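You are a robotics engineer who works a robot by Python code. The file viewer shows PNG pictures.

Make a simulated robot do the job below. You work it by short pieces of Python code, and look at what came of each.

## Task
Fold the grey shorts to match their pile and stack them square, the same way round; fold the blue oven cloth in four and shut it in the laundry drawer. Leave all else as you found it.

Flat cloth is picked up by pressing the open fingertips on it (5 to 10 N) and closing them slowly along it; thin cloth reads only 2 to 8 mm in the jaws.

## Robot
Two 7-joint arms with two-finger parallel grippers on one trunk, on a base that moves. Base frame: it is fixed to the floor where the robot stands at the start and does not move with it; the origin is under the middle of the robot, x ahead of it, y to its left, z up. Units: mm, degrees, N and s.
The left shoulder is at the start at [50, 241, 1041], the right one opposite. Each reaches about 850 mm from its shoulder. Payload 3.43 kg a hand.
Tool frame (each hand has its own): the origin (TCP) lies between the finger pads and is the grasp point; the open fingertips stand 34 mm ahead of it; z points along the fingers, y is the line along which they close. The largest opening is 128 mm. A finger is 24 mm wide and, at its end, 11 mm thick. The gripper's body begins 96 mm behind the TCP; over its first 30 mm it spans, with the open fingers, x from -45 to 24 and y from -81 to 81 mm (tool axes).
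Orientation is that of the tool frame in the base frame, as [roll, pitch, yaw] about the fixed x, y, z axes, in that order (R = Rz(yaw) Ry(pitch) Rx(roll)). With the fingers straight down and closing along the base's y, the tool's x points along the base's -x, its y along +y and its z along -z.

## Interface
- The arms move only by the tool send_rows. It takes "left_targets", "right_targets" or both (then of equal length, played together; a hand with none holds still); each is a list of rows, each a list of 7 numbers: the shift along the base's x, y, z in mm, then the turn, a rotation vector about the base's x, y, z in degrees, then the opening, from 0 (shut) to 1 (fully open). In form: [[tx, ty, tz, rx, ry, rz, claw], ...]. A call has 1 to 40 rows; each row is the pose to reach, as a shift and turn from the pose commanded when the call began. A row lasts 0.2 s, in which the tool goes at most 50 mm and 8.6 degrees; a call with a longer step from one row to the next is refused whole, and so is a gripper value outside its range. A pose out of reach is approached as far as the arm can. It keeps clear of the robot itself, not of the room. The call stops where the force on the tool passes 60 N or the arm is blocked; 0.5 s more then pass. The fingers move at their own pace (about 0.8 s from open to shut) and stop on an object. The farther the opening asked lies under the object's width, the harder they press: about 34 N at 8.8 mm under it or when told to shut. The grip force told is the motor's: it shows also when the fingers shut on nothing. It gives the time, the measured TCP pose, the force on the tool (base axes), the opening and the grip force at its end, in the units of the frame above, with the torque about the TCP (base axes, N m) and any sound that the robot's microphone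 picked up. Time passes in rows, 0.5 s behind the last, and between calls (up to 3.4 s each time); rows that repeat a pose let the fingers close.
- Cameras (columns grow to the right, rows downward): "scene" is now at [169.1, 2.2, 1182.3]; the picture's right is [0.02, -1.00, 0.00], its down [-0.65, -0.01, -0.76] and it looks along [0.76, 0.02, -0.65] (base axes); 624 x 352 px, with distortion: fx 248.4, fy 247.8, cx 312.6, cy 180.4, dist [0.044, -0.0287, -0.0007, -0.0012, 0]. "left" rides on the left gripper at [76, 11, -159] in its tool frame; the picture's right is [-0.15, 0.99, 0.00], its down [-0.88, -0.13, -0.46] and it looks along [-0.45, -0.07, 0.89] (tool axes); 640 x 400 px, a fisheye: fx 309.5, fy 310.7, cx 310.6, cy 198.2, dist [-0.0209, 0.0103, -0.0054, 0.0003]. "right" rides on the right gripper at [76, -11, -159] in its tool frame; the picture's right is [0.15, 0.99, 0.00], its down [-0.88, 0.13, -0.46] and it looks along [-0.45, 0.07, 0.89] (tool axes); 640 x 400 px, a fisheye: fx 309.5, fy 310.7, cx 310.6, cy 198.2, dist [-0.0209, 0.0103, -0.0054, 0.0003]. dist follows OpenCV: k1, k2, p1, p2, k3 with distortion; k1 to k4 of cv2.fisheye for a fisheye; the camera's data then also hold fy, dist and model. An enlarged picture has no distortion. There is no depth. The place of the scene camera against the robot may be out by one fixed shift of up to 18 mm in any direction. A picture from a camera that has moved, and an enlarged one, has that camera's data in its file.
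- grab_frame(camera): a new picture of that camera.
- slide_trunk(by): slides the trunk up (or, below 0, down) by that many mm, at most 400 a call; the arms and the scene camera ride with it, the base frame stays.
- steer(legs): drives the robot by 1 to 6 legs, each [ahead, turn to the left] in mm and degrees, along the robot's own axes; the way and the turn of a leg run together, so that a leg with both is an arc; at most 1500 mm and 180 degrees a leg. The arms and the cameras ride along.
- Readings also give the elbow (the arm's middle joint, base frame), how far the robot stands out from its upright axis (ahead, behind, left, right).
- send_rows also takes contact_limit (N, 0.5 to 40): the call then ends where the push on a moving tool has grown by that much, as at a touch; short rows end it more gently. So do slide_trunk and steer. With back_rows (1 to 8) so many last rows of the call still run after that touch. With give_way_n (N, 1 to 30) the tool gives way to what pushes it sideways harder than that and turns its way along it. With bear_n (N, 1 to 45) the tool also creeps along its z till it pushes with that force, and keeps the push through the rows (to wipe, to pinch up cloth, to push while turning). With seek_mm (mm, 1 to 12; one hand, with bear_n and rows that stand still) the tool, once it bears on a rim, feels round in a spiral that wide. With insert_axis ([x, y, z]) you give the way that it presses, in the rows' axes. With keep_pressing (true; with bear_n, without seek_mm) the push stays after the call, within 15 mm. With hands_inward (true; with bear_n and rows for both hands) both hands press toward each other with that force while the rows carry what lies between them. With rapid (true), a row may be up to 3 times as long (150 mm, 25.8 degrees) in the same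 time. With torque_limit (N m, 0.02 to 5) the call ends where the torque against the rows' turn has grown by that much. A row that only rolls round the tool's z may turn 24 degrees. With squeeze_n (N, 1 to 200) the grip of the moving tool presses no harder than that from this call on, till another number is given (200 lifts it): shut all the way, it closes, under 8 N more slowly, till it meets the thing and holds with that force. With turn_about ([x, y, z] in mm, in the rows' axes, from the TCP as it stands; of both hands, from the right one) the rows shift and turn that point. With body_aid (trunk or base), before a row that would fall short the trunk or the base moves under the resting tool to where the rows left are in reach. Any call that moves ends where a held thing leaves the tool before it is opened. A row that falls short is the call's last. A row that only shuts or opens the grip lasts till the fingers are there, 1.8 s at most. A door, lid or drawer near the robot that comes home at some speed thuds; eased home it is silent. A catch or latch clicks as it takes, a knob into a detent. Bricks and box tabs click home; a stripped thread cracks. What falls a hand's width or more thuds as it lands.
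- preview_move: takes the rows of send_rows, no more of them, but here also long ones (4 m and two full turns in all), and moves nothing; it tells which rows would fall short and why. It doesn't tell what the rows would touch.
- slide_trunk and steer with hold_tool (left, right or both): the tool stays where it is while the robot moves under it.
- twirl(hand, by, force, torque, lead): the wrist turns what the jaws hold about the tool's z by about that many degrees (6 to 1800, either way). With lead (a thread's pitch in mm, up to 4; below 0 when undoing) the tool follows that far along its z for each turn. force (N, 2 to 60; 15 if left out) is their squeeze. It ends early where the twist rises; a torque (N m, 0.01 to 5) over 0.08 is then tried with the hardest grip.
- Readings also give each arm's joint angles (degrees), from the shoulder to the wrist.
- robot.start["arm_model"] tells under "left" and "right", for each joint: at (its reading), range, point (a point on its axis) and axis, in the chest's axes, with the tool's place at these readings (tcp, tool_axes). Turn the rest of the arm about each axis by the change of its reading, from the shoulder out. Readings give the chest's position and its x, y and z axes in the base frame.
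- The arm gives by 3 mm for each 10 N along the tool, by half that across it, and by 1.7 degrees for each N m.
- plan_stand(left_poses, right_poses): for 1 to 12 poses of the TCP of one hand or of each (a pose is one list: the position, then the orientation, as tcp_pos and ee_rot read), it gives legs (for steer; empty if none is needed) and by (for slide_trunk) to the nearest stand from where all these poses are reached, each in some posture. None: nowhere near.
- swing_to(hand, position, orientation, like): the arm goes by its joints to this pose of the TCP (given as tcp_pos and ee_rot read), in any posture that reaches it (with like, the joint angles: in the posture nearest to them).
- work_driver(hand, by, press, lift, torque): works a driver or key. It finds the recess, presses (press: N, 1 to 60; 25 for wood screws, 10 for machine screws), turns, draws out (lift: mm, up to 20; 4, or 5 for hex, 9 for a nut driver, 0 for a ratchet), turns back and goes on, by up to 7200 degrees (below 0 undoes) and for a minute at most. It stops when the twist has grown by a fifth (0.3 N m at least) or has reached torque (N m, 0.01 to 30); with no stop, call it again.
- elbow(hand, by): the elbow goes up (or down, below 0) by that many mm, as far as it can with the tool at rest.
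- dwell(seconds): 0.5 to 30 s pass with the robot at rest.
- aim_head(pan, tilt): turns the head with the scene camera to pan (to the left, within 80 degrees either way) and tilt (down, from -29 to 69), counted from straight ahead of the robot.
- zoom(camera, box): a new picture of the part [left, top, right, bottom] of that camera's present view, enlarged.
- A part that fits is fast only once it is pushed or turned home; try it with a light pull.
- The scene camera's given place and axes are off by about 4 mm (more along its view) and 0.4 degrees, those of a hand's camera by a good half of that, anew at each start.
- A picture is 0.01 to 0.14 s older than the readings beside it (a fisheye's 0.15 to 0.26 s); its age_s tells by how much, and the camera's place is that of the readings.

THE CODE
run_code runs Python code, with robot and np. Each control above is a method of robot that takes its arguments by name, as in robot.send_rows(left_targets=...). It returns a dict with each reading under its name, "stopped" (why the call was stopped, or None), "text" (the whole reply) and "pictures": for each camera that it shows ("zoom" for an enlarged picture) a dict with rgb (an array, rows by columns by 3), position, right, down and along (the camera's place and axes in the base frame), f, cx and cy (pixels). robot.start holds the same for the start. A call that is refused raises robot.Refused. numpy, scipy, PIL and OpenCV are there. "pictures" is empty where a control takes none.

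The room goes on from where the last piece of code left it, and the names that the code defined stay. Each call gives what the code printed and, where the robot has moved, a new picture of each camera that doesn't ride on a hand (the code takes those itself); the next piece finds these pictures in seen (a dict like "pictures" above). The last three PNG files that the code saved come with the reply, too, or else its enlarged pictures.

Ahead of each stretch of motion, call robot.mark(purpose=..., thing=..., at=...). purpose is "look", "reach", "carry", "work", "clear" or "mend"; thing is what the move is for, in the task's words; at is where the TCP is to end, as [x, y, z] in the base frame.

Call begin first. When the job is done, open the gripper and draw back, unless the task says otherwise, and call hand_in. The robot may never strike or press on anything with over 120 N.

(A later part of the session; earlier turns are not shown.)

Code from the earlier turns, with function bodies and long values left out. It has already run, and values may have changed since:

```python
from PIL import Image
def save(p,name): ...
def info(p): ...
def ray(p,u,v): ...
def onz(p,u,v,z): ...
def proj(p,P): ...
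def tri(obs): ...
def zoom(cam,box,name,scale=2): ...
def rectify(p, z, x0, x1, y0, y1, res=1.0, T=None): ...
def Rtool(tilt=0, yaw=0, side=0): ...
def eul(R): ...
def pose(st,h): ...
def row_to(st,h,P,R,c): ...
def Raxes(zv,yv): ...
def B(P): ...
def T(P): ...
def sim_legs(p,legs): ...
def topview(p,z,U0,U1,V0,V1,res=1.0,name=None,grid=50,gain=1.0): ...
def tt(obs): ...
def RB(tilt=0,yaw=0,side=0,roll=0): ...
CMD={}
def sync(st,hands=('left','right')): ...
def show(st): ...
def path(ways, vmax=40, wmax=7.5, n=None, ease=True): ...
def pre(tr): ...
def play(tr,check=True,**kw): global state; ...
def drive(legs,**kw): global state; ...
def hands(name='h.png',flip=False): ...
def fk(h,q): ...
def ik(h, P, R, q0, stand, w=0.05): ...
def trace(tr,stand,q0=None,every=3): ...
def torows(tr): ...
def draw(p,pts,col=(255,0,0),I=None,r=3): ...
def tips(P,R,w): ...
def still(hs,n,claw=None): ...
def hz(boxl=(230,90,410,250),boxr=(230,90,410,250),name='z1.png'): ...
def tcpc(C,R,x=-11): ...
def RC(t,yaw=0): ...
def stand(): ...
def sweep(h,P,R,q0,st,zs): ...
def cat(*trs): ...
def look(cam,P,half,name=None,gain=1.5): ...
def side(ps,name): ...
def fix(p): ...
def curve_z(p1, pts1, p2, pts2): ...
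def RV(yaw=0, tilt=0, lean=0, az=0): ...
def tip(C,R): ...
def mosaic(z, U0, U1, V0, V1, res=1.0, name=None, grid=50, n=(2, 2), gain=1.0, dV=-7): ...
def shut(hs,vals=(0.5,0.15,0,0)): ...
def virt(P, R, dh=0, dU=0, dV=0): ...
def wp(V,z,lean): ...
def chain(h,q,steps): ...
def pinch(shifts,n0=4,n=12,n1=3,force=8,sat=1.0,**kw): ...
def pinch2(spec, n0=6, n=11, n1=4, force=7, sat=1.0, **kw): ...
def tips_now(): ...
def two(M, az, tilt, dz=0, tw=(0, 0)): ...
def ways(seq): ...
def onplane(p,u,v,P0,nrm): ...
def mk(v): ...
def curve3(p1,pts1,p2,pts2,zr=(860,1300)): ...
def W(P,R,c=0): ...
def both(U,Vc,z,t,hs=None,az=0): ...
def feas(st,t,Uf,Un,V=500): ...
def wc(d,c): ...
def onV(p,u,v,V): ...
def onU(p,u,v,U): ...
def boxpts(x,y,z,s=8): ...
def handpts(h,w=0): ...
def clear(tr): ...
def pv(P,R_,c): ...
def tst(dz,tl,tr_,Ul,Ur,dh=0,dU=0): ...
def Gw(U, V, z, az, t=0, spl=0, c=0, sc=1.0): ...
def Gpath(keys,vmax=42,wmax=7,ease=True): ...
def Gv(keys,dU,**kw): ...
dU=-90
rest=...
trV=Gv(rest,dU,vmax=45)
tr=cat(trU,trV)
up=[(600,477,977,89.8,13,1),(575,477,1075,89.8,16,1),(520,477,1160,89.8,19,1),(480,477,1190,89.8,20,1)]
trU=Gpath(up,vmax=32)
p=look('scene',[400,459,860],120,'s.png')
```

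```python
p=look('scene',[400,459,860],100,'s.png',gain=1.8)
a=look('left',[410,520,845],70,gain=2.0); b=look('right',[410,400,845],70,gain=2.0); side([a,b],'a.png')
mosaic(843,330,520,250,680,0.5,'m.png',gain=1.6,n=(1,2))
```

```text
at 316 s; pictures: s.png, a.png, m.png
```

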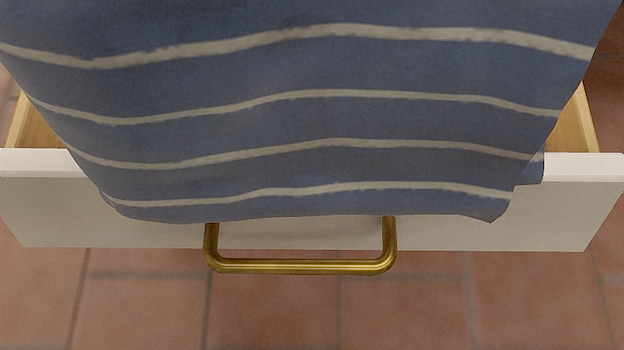

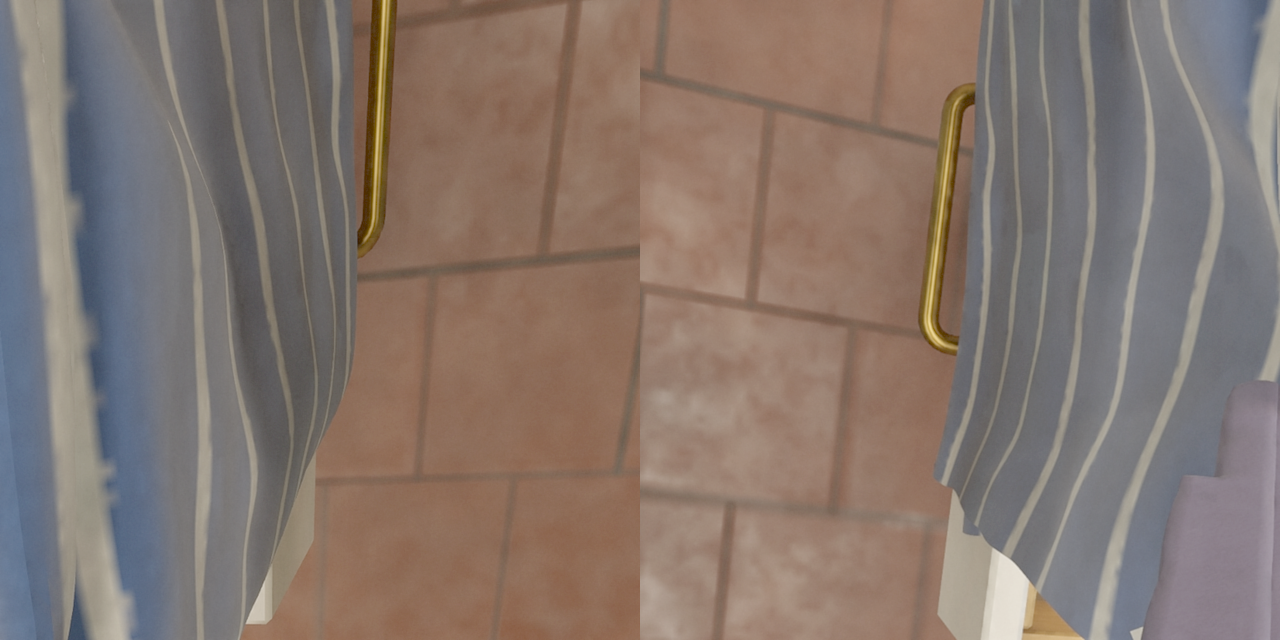

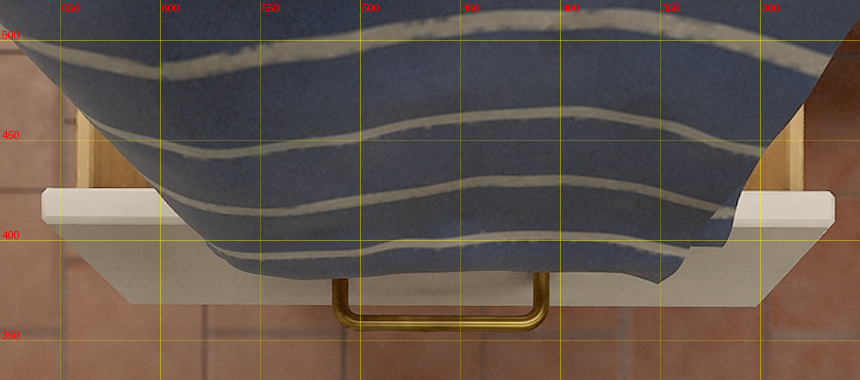

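```python
tp=tips_now(); M=(tp['left']+tp['right'])/2
keys=[(M[0],M[1],M[2]+0.5,89.8,20,1),(378,479,1172,89.8,18,1),(380,481,1125,89.8,17,1),(410,483,1105,89.8,17,1),(480,484,1072,89.8,17,1),(560,484,1010,89.8,16,1)]
tr=Gpath(keys,vmax=22); pre(tr); play(tr)
p=look('scene',[470,459,820],110,'s.png',gain=1.6)
L,R=hands()
```

```text
15 rows: every row is in reach
t 319.2 stopped None | robot [ 45.4 454.7] 0.2 chest z 1164.3
  left [ 549.8  571.3 1040.7] z [0.31, 0.17, -0.93] y [-0.95, -0.02, -0.32] F [ 0.1  0.5 -0.5] w 5.0 g 19.8 q [120, 23, -109, 99, -84, 82, -15]
  right [ 550.1  380.  1040.8] z [0.29, 0.33, -0.9] y [0.95, 0.01, 0.31] F [-0.3 -1.4 -1.1] w 4.0 g 21.3 q [94, 38, -79, 105, -91, 77, -25]
   left joints allow a turn about the tool's z of : [150.0, -190.0]
   right joints allow a turn about the tool's z of : [190.0, -140.0]
at 319 s; pictures: scene, s.png, h.png
```

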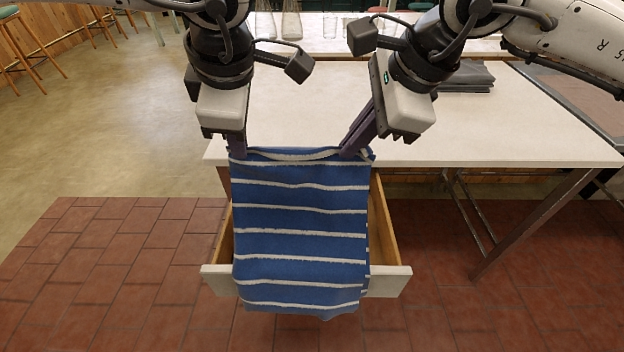

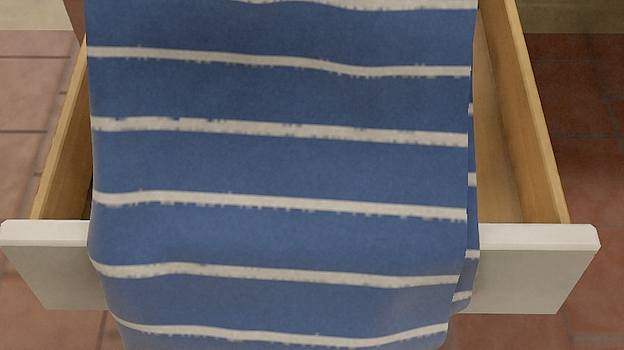

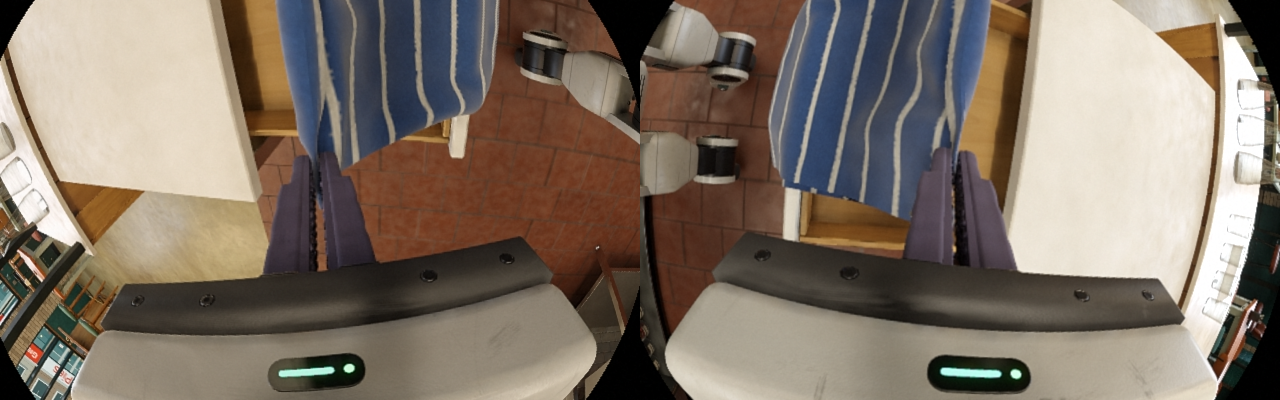

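```python
keys=[(560,484,1010,89.8,16,1),(630,485,950,89.8,16,1),(682,485,890,89.8,17,1)]
tr=Gpath(keys,vmax=22); pre(tr); play(tr)
p=look('scene',[520,459,780],110,'s.png',gain=1.6)
L,R=hands()
```

```text
10 rows: every row is in reach
t 321.8 stopped None | robot [ 45.4 454.7] 0.2 chest z 1163.8
  left [671.9 573.  920.4] z [0.33, 0.17, -0.93] y [-0.94, -0.02, -0.33] F [-0.5  0.2 -0.2] w 5.0 g 20.4 q [102, 12, -116, 69, -91, 69, -29]
  right [671.6 380.9 921.3] z [0.3, 0.33, -0.89] y [0.95, 0.01, 0.33] F [-0.5 -1.3 -0.9] w 4.0 g 21.2 q [83, 26, -85, 74, -96, 63, -46]
   left joints allow a turn about the tool's z of : [140.0, -200.0]
   right joints allow a turn about the tool's z of : [220.0, -120.0]
at 322 s; pictures: scene, s.png, h.png
```

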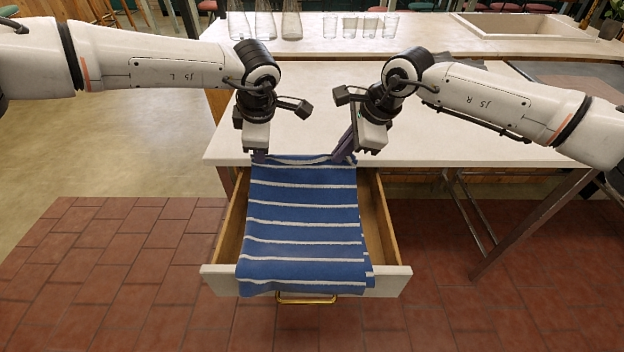

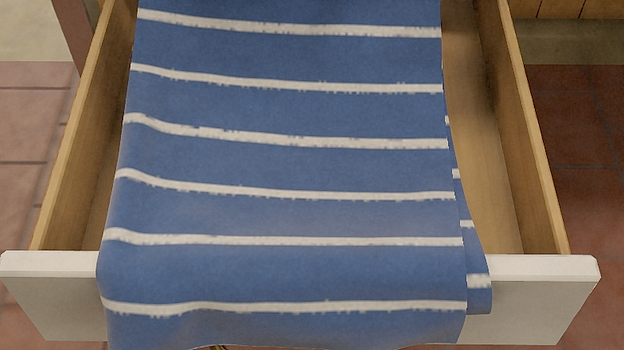

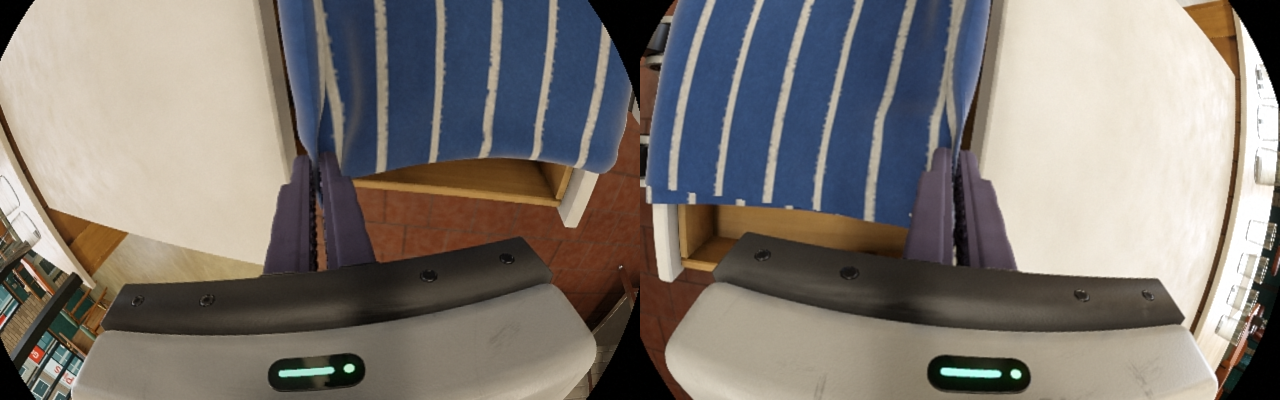

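```python
keys=[(682,485,890,89.8,17,1),(719,485,873,89.8,19,1)]
tr=Gpath(keys,vmax=12); pre(tr); play(tr)
p=look('scene',[520,459,780],110,'s.png',gain=1.6)
L,R=hands()
```

```text
6 rows: every row is in reach
t 324.3 stopped None | robot [ 45.4 454.7] 0.2 chest z 1163.8
  left [707.5 572.1 903. ] z [0.36, 0.17, -0.92] y [-0.93, -0.02, -0.36] F [-0.9  0.6  1.6] w 5.0 g 20.4 q [98, 8, -116, 57, -92, 66, -34]
  right [707.8 380.8 903.2] z [0.34, 0.33, -0.88] y [0.93, 0.01, 0.36] F [ 0.2  0.5 -1.5] w 4.0 g 20.6 q [81, 21, -84, 63, -96, 60, -53]
   left joints allow a turn about the tool's z of : [130.0, -200.0]
   right joints allow a turn about the tool's z of : [230.0, -120.0]
at 325 s; pictures: scene, s.png, h.png
```

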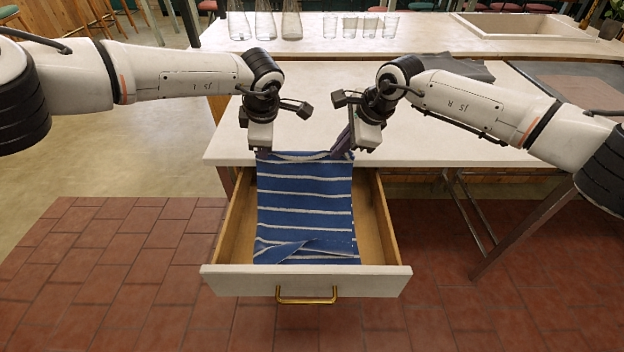

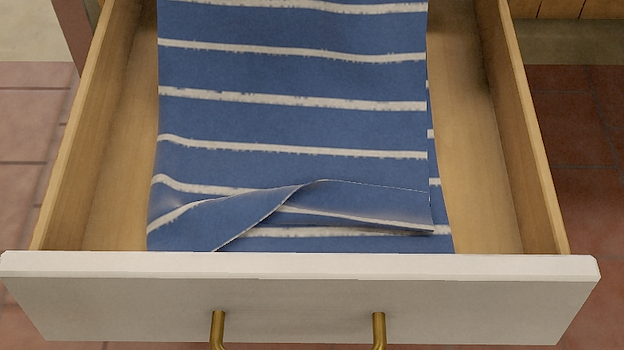

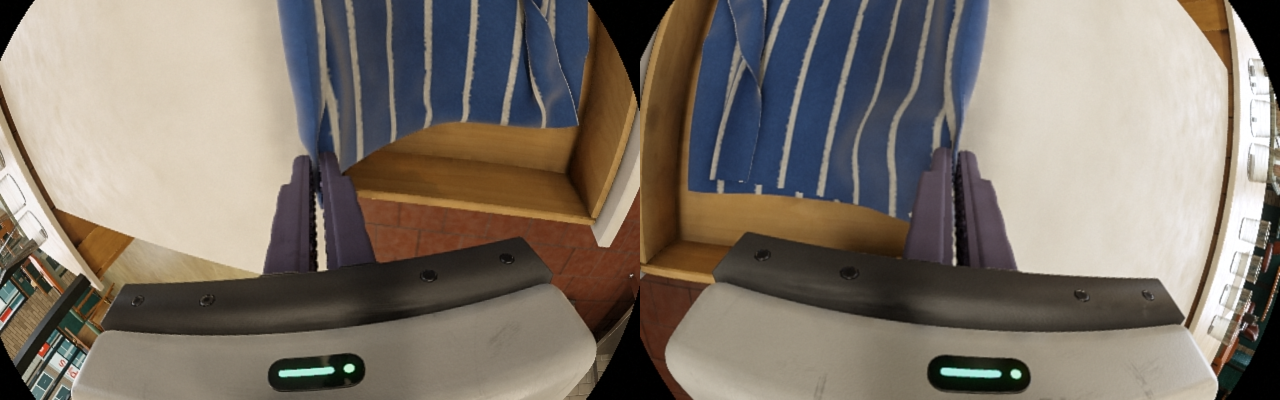

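```python
a=look('left',[510,500,712],70,gain=1.8); b=look('right',[510,400,712],75,gain=1.8); side([a,b],'a.png')
p=look('scene',[520,459,730],70,'s.png',gain=1.6)
R=robot.grab_frame(camera='right')['pictures']['right']; L=robot.grab_frame(camera='left')['pictures']['left']
Ia=topview(R,710,430,730,250,660,0.5,grid=50,gain=1.4); Ib=topview(L,710,430,730,250,660,0.5,grid=50,gain=1.4)
Image.fromarray(np.hstack([np.array(Ib)[:,:410],np.array(Ia)[:,410:]])).save('m.png')
```

```text
at 325 s; pictures: a.png, s.png, m.png
```

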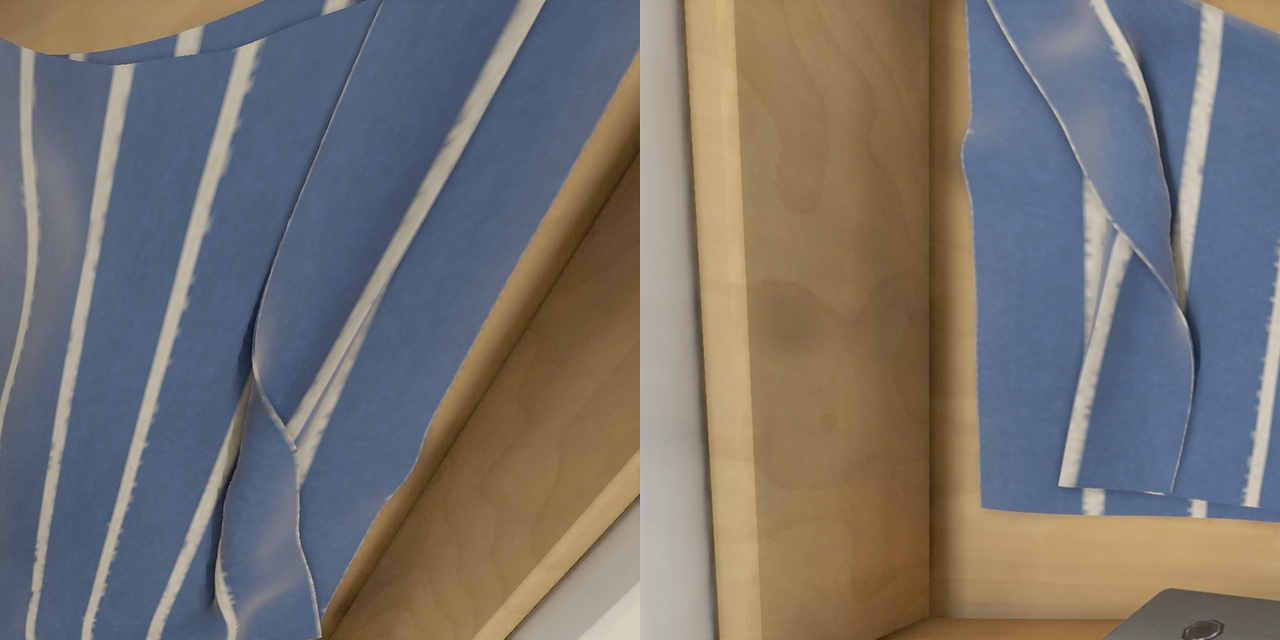

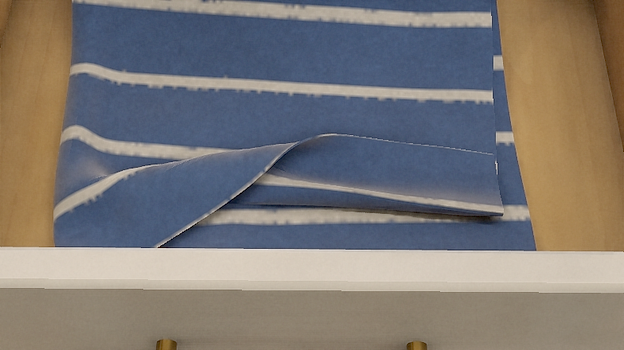

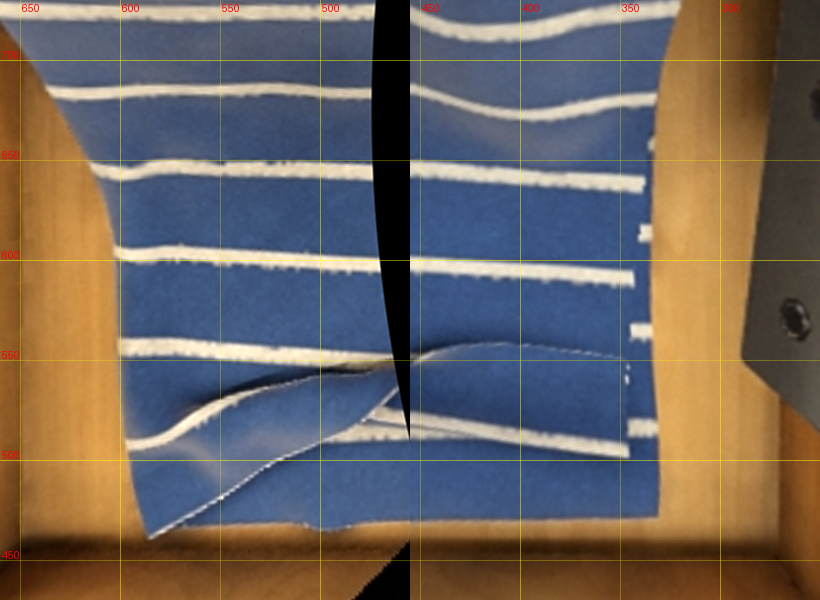

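```python
keys=[(719,485,873,89.8,19,1),(670,485,892,89.8,18,1),(600,485,955,89.8,17,1),(545,485,1012,89.8,16,1),(512,485,1042,89.8,16,1)]
tr=Gpath(keys,vmax=36); pre(tr); play(tr)
p=look('scene',[500,459,760],80,'s.png',gain=1.7)
a=look('left',[490,520,725],60,gain=1.9); b=look('right',[490,400,725],60,gain=1.9); side([a,b],'a.png')
```

```text
10 rows: every row is in reach
t 327.6 stopped None | robot [ 45.4 454.7] 0.2 chest z 1164.1
  left [ 501.7  573.  1072.6] z [0.31, 0.16, -0.94] y [-0.95, -0.02, -0.32] F [0.1 1.2 0.5] w 5.0 g 20.3 q [126, 26, -107, 108, -79, 85, -11]
  right [ 502.2  380.3 1072.7] z [0.29, 0.33, -0.9] y [0.95, 0.01, 0.31] F [-0.8 -0.9 -0.5] w 4.0 g 20.7 q [99, 40, -77, 113, -87, 80, -19]
   left joints allow a turn about the tool's z of : [160.0, -200.0]
   right joints allow a turn about the tool's z of : [190.0, -150.0]
at 328 s; pictures: scene, s.png, a.png
```

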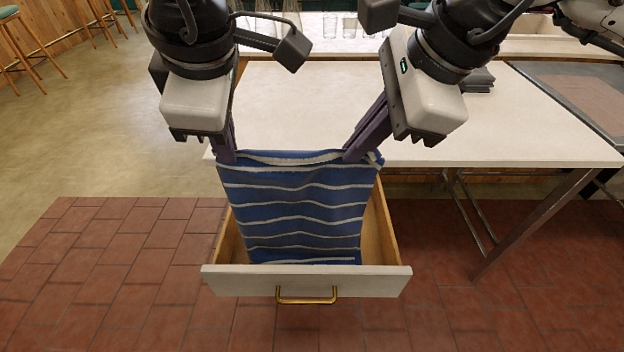

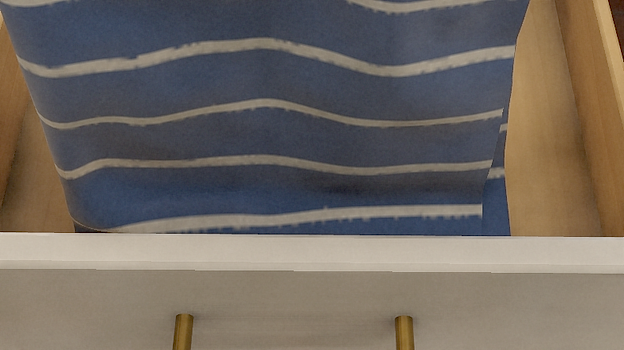

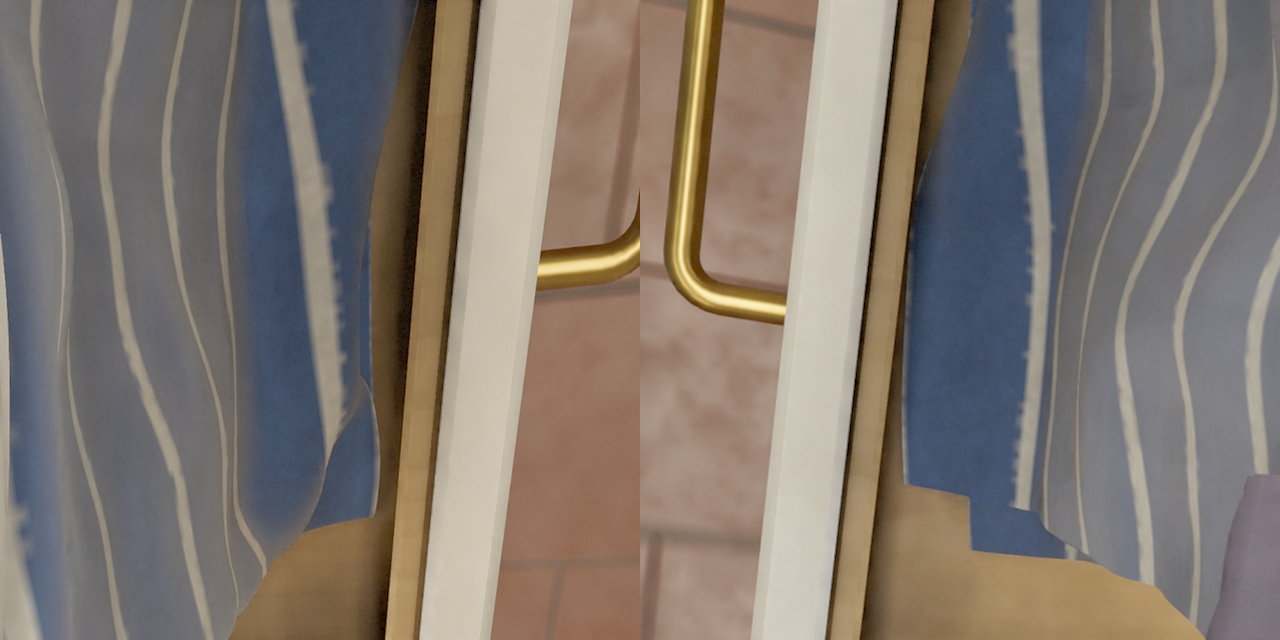

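```python
def dview(name='m.png',z=710,U0=430,U1=640,gain=1.5,res=0.5):
    a=look('left',[(U0+U1)/2,530,z],100); b=look('right',[(U0+U1)/2,390,z],100)
    Ib=topview(a,z,U0,U1,430,660,res,grid=50,gain=gain); Ia=topview(b,z,U0,U1,270,500,res,grid=50,gain=gain)
    Image.fromarray(np.hstack([np.array(Ib),np.array(Ia)])).save(name)
dview(U1=600,res=0.36)
print(T(a['position']),T(b['position']))
```

```text
[ 446.6  471.2 1207. ] [ 437.7  398.6 1236.7]
at 328 s; pictures: m.png
```

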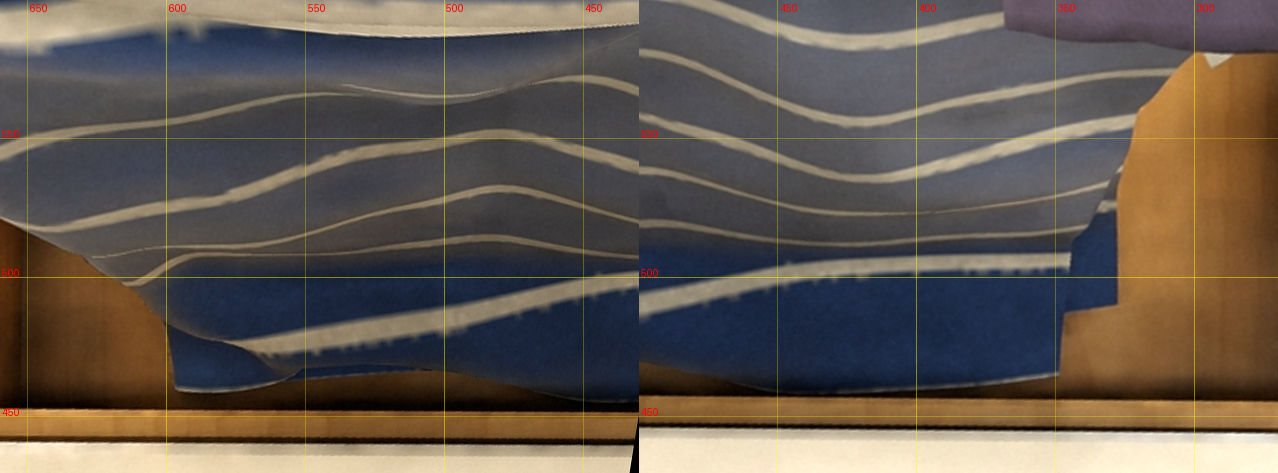

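```python
keys=[(512,485,1042,89.8,16,1),(535,485,1066,89.8,16,1)]
tr=Gpath(keys,vmax=15); play(tr)
p=look('scene',[500,459,760],80,'s.png',gain=1.7)
dview(U1=600,res=0.36,gain=1.8)
```

```text
t 329.8 stopped None | robot [ 45.4 454.7] 0.2 chest z 1164.1
  left [ 524.4  573.  1096.5] z [0.31, 0.16, -0.94] y [-0.95, -0.02, -0.32] F [-1.   1.5 -0.2] w 5.0 g 20.2 q [126, 25, -105, 101, -78, 88, -16]
  right [ 525.3  380.7 1097.5] z [0.29, 0.33, -0.9] y [0.95, 0.01, 0.31] F [-1.1 -0.8 -1. ] w 4.0 g 21.2 q [101, 38, -76, 106, -85, 82, -23]
   left joints allow a turn about the tool's z of : [150.0, -210.0]
   right joints allow a turn about the tool's z of : [190.0, -150.0]
at 330 s; pictures: scene, s.png, m.png
```

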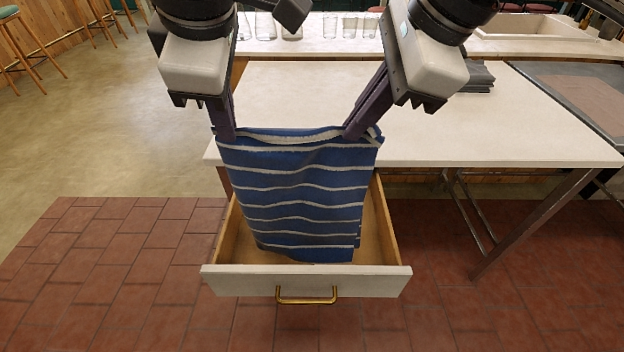

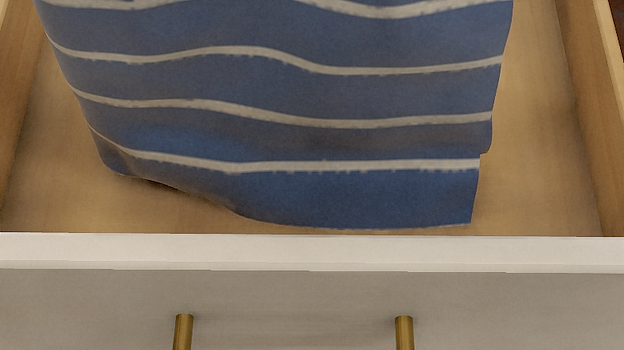

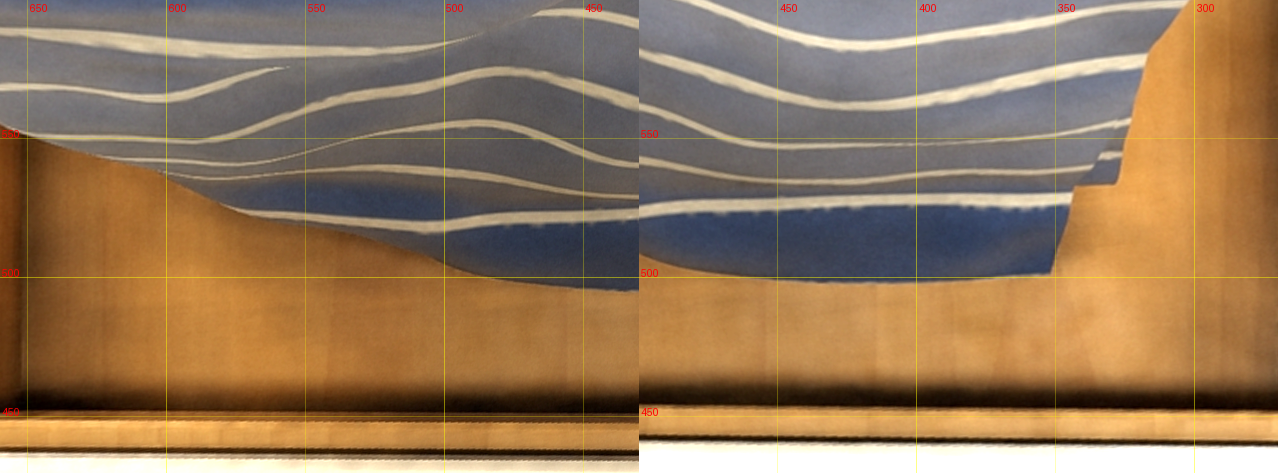

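```python
p=look('scene',[520,520,730],40,gain=1.9); p2=look('scene',[520,380,730],40,gain=1.9); side([p,p2],'s.png')
a=look('left',[515,530,725],45,gain=2.0); b=look('right',[515,390,725],50,gain=2.0); side([a,b],'a.png')
mosaic(710,470,640,280,660,0.4,'m.png',gain=1.9,n=(1,2))
```

```text
at 332 s; pictures: s.png, a.png, m.png
```

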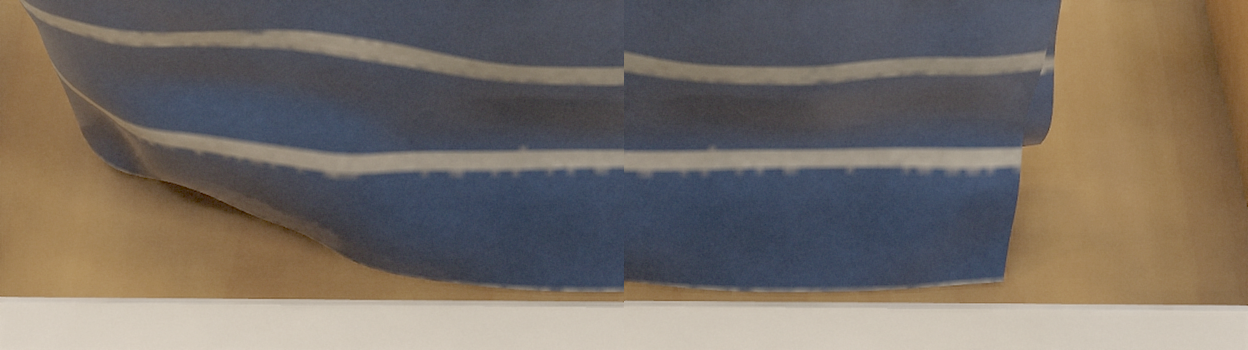

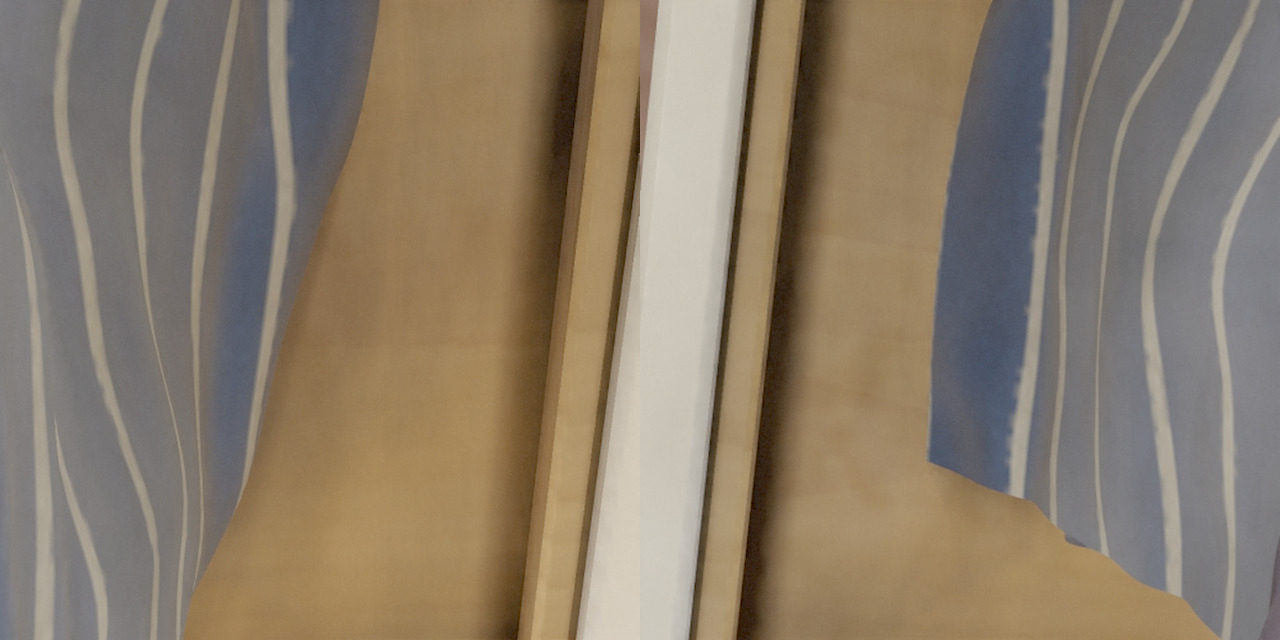

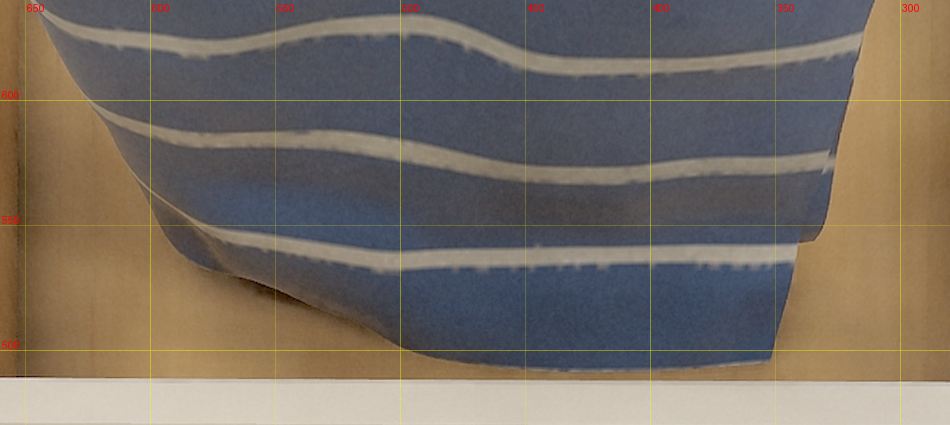

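```python
keys=[(535,485,1066,89.8,16,1,0,1.0),(528,485,1092,89.8,16,1,0,1.008),(478,485,1100,89.8,16,1,0,1.015)]
tr=Gpath(keys,vmax=14); play(tr)
```

```text
t 333.6 stopped None | robot [ 45.4 454.7] 0.2 chest z 1164.3
  left [ 467.9  574.4 1130.7] z [0.32, 0.16, -0.94] y [-0.95, -0.02, -0.32] F [-0.5  0.5 -0.5] w 5.0 g 20.7 q [132, 27, -102, 109, -71, 92, -11]
  right [ 468.4  378.8 1131.4] z [0.29, 0.33, -0.9] y [0.95, 0.01, 0.31] F [-0.8 -0.1 -1.3] w 4.0 g 21.3 q [105, 40, -72, 114, -79, 86, -15]
   left joints allow a turn about the tool's z of : [160.0, -210.0]
   right joints allow a turn about the tool's z of : [190.0, -150.0]
at 334 s; pictures: scene
```

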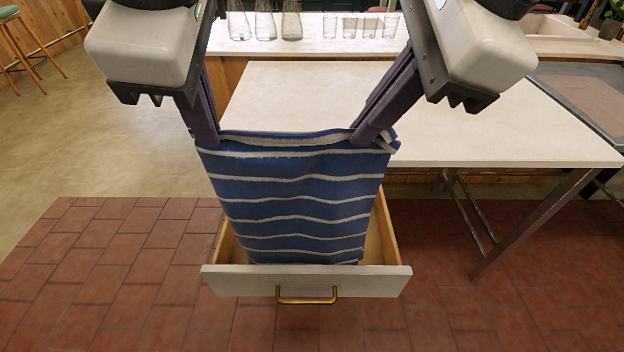

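```python
p=look('scene',[480,459,800],80,'s.png',gain=1.8)
dview(U1=600,res=0.36,gain=1.8,z=725)
```

```text
at 335 s; pictures: s.png, m.png
```

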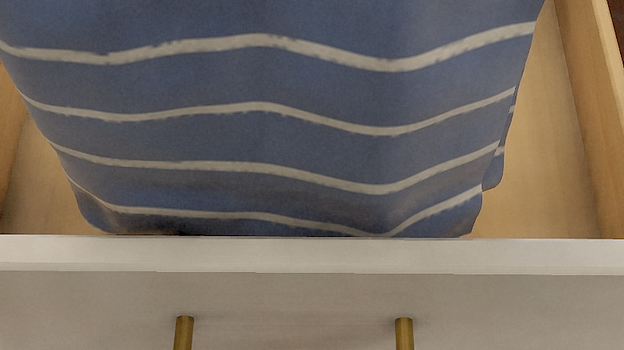

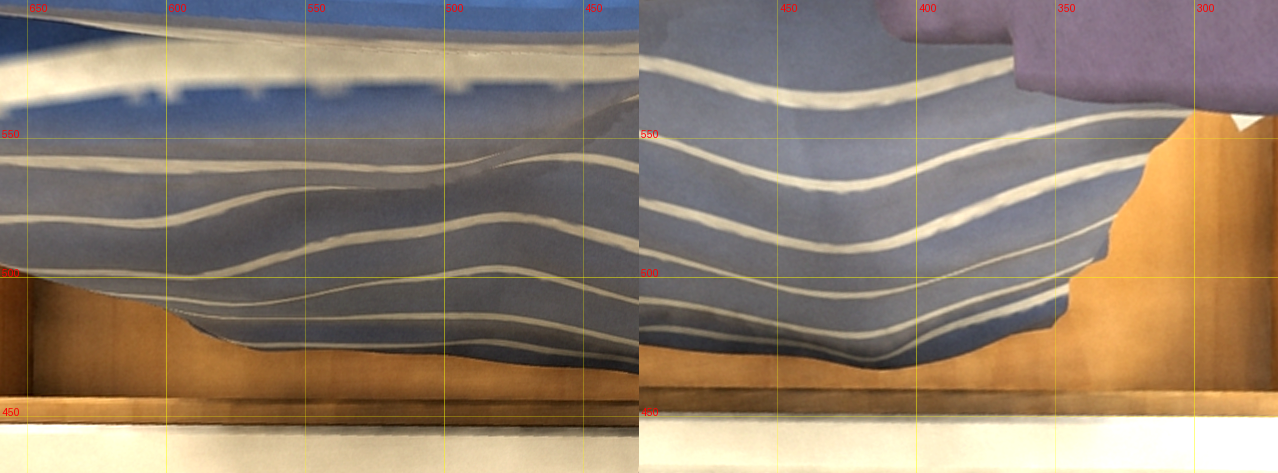

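```python
p=look('scene',[480,370,760],40,gain=1.9); b=look('right',[485,360,730],40,gain=1.9); side([p,b],'a.png')
p3=look('scene',[480,560,760],40,'s.png',gain=1.9)
```

```text
at 337 s; pictures: a.png, s.png
```

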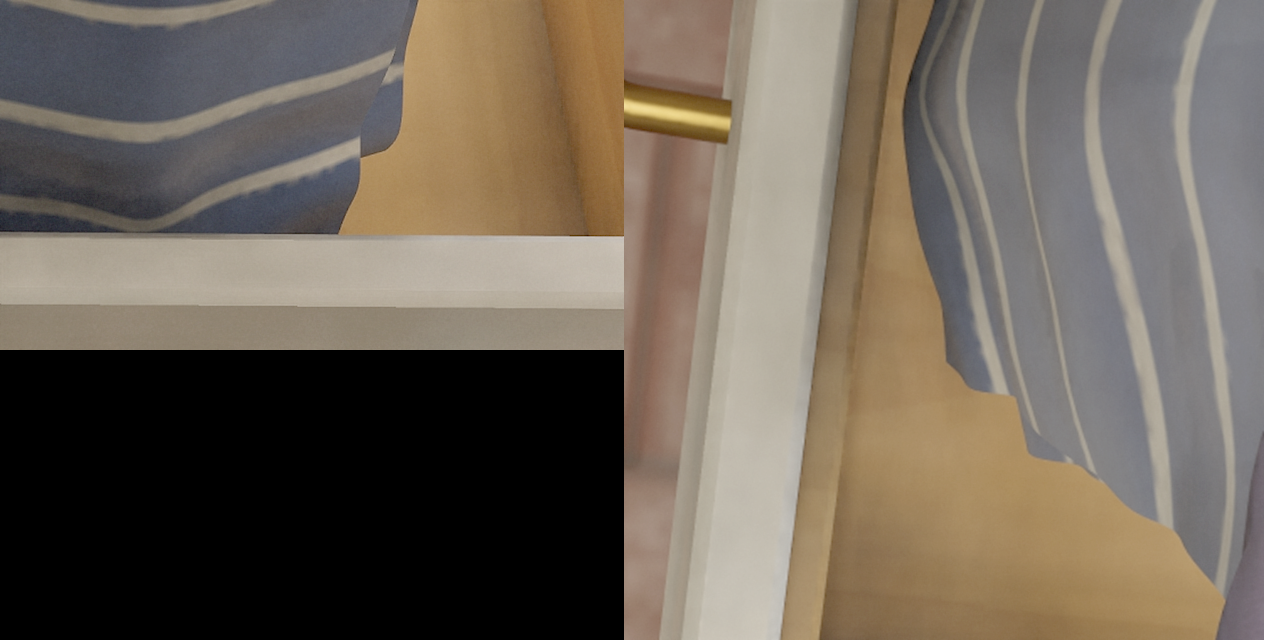

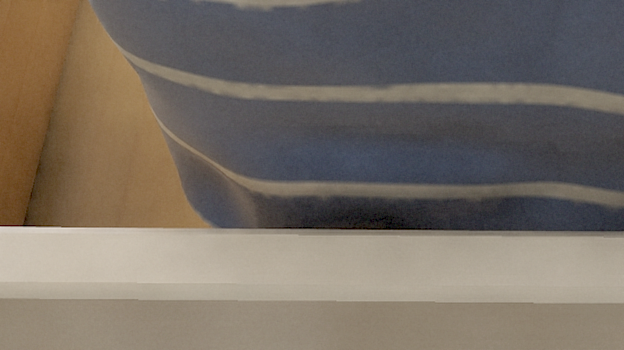

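```python
q=fix(p)
print('stripe 8 near layer',tt([(q,359,148),(b,1002-624,394)]))
print('stripe 7 near layer',tt([(q,392,55),(b,1035-624,428)]))
print('far corner',tt([(q,390,148),(b,1030-624,453)]))
```

```text
stripe 8 near layer (array([490.4, 348.3, 761.2]), array([1.1, 1.1]))
stripe 7 near layer (array([488.8, 346.8, 817.9]), array([1.4, 1.4]))
far corner (array([503.3, 333.2, 736.2]), array([0.3, 0.3]))
at 337 s; pictures: none, as the robot has not moved
```

```python
robot.mark(purpose='work',thing='blue oven cloth, second fold',at=B([545,485,770]).tolist())
SC=1.015
keys=[(478,485,1100,89.8,16,1,0,SC),(486,485,1091,89.8,16,1,0,SC),(506,485,1082,89.8,16,1,0,SC),(535,485,1069,89.8,16,1,0,SC),(570,485,1050,89.8,16,1,0,SC),(608,485,1017,89.8,16,1,0,SC),(640,485,980,89.8,16,1,0,SC)]
tr=Gpath(keys,vmax=24); play(tr)
p=look('scene',[540,459,740],80,'s.png',gain=1.7)
dview(U1=680,res=0.36,gain=1.5)
```

```text
t 339.5 stopped None | robot [ 45.4 454.7] 0.2 chest z 1164.2
  left [ 629.5  574.4 1010.6] z [0.31, 0.16, -0.94] y [-0.95, -0.02, -0.32] F [-1.4 -0.1 -0.2] w 5.0 g 19.8 q [112, 17, -111, 80, -86, 78, -27]
  right [ 630.   379.6 1011.2] z [0.29, 0.33, -0.9] y [0.95, 0.01, 0.31] F [-0.6 -0.5 -0.3] w 4.0 g 20.9 q [91, 31, -81, 85, -92, 73, -39]
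   left joints allow a turn about the tool's z of : [140.0, -200.0]
   right joints allow a turn about the tool's z of : [210.0, -130.0]
at 340 s; pictures: scene, s.png, m.png
```

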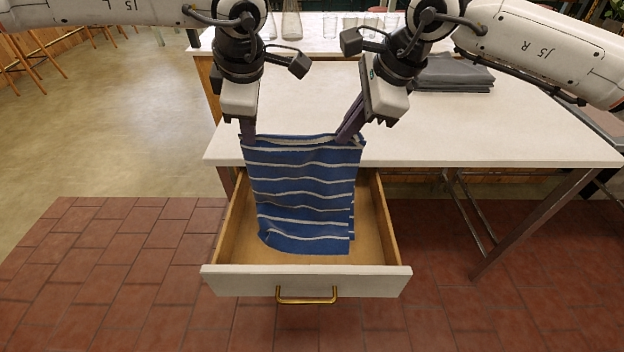

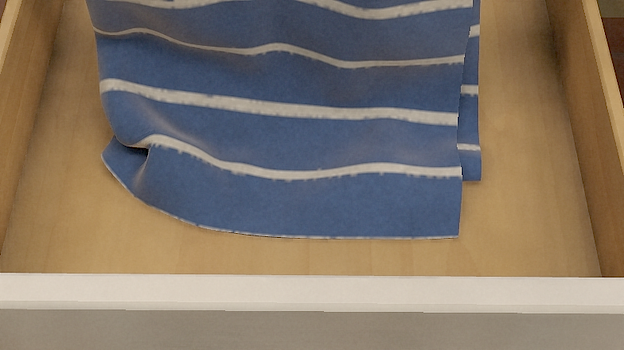

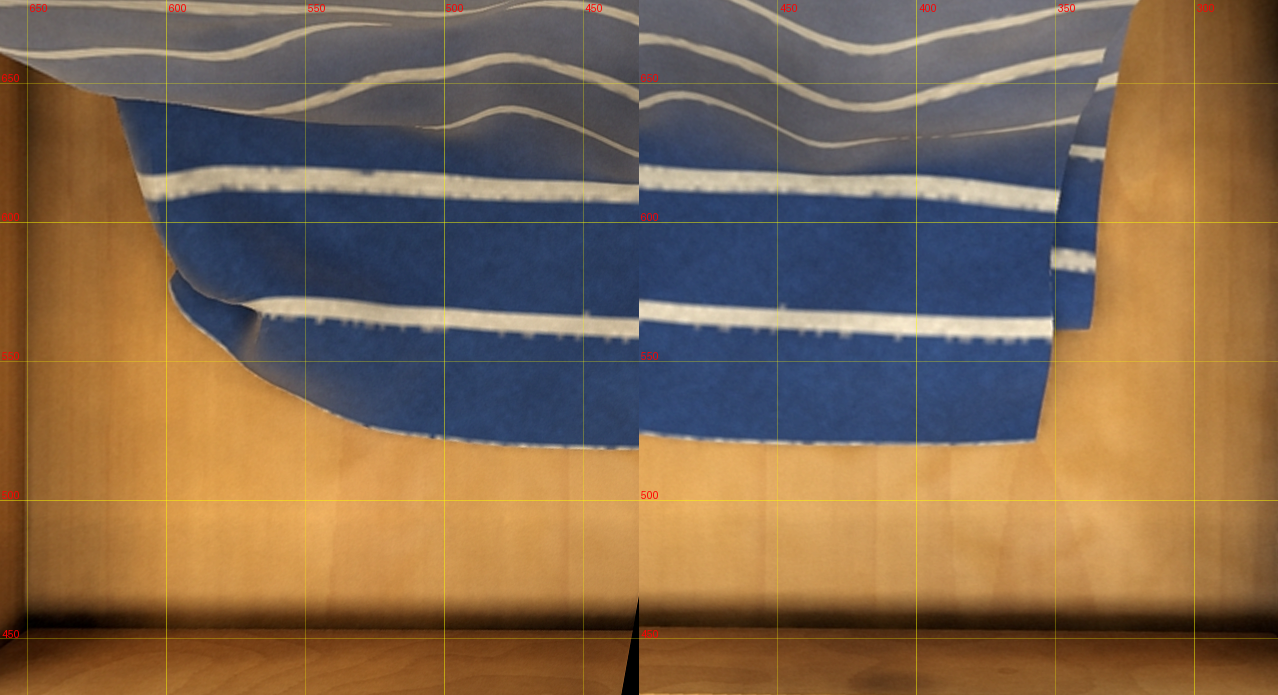

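```python
robot.mark(purpose='mend',thing='blue oven cloth, tucked end',at=B([1005,485,1070]).tolist())
keys=[(640,485,980,89.8,16,1,0,SC),(630,485,1045,89.8,17,1,0,SC),(665,485,1108,89.8,20,1,0,SC)]
tr=Gpath(keys,vmax=32)
def Gv(keys,dU,**kw):
    k=np.array(keys,float); k[:,0]-=dU; return Gpath(k,**kw)
rest=[(878,485,1108,89.8,20,1,0,SC),(960,485,1070,89.8,32,1,0,SC),(1050,485,1030,89.8,42,1,0,SC),(945,485,1020,89.8,25,1,0,SC),(830,485,970,89.8,10,1,0,SC),(780,485,885,89.8,0,1,0,SC)]
pre(cat(tr,Gv(rest,213,vmax=45)))
play(tr)
drive([(213,0)]); CMD['left'][2]=CMD['right'][2]=0.0
print(tips_now())
L,R=hands()
```

```text
21 rows: every row is in reach
t 341.7 stopped None | robot [ 45.4 454.7] 0.2 chest z 1163.2
  left [ 652.6  573.4 1137.2] z [0.37, 0.16, -0.91] y [-0.92, -0.01, -0.38] F [-1.8  1.7 -0.1] w 5.0 g 20.2 q [121, 13, -107, 67, -81, 87, -37]
  right [ 653.   379.4 1138.6] z [0.35, 0.34, -0.87] y [0.93, 0.01, 0.38] F [-0.7 -1.  -1.7] w 4.0 g 20.9 q [102, 25, -76, 73, -87, 82, -44]
   left joints allow a turn about the tool's z of : [130.0, -210.0]
   right joints allow a turn about the tool's z of : [220.0, -120.0]
t 343.6 stopped None | robot [256.9 456.4] 0.4 chest z 1163.2
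  left [ 863.3  577.2 1137.6] z [0.37, 0.17, -0.91] y [-0.92, -0.02, -0.38] F [0.1 1.4 0.5] w 5.0 g 19.8 q [122, 13, -107, 67, -81, 87, -37]
  right [ 864.2  381.7 1138. ] z [0.35, 0.34, -0.87] y [0.93, 0.01, 0.38] F [ 0.3 -0.8 -1.7] w 4.0 g 21.1 q [102, 25, -76, 73, -87, 82, -44]
{'left': array([ 876. ,  582.9, 1106.6]), 'right': array([ 876.1,  393.2, 1108.3])}
at 344 s; pictures: scene, h.png
```

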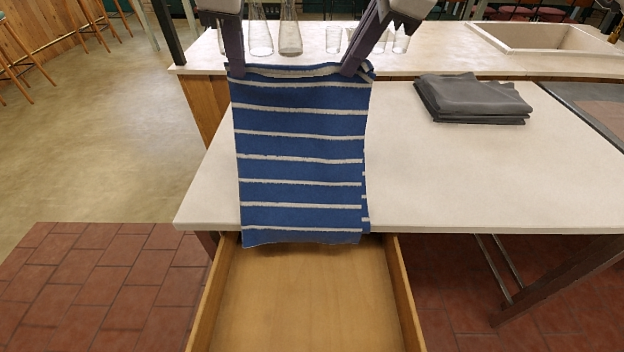

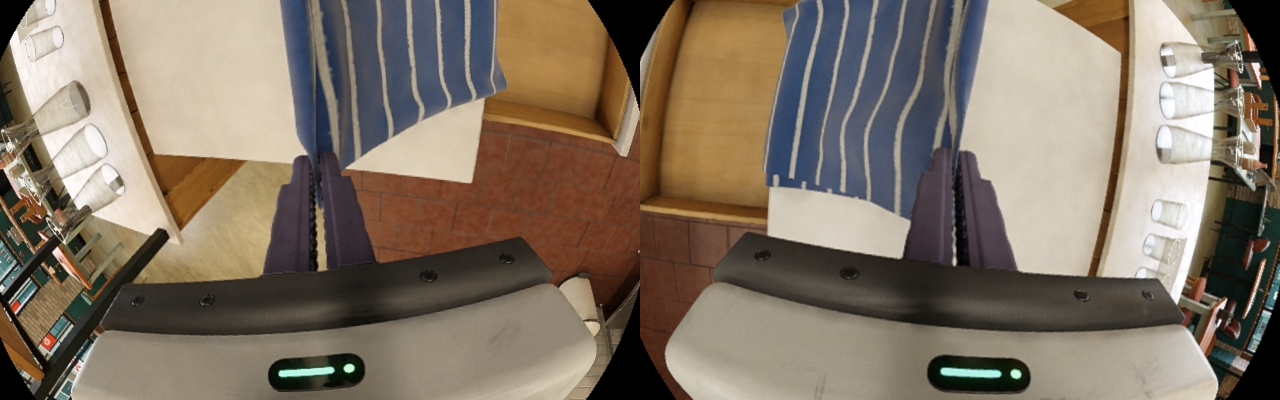

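```python
robot.mark(purpose='work',thing='blue oven cloth, second fold',at=B([790,488,915]).tolist())
tp=tips_now(); M=(tp['left']+tp['right'])/2; VM=M[1]
keys=[(M[0],VM,M[2]+0.5,90,20,1,0,SC),(950,VM,1068,90,28,1,0,SC),(1008,VM,1028,90,36,1,0,SC)]
tr=Gpath(keys,vmax=24); play(tr)
p=look('scene',[780,470,860],95,'s.png',gain=1.5)
mosaic(853,680,950,290,660,0.45,'m.png',gain=1.4)
```

```text
t 346.1 stopped None | robot [257.4 456.4] 0.4 chest z 1163.2
  left [ 987.7  576.8 1053.4] z [0.61, 0.17, -0.77] y [-0.78, -0.02, -0.62] F [-0.7  1.4  1.1] w 4.8 g 20.1 q [108, 7, -113, 52, -97, 64, -35]
  right [ 988.2  382.  1054.4] z [0.58, 0.34, -0.74] y [0.78, 0.01, 0.62] F [ 0.2 -1.  -0.9] w 3.8 g 20.4 q [92, 19, -80, 58, -100, 58, -57]
   left joints allow a turn about the tool's z of : [130.0, -210.0]
   right joints allow a turn about the tool's z of : [230.0, -110.0]
at 346 s; pictures: scene, s.png, m.png
```

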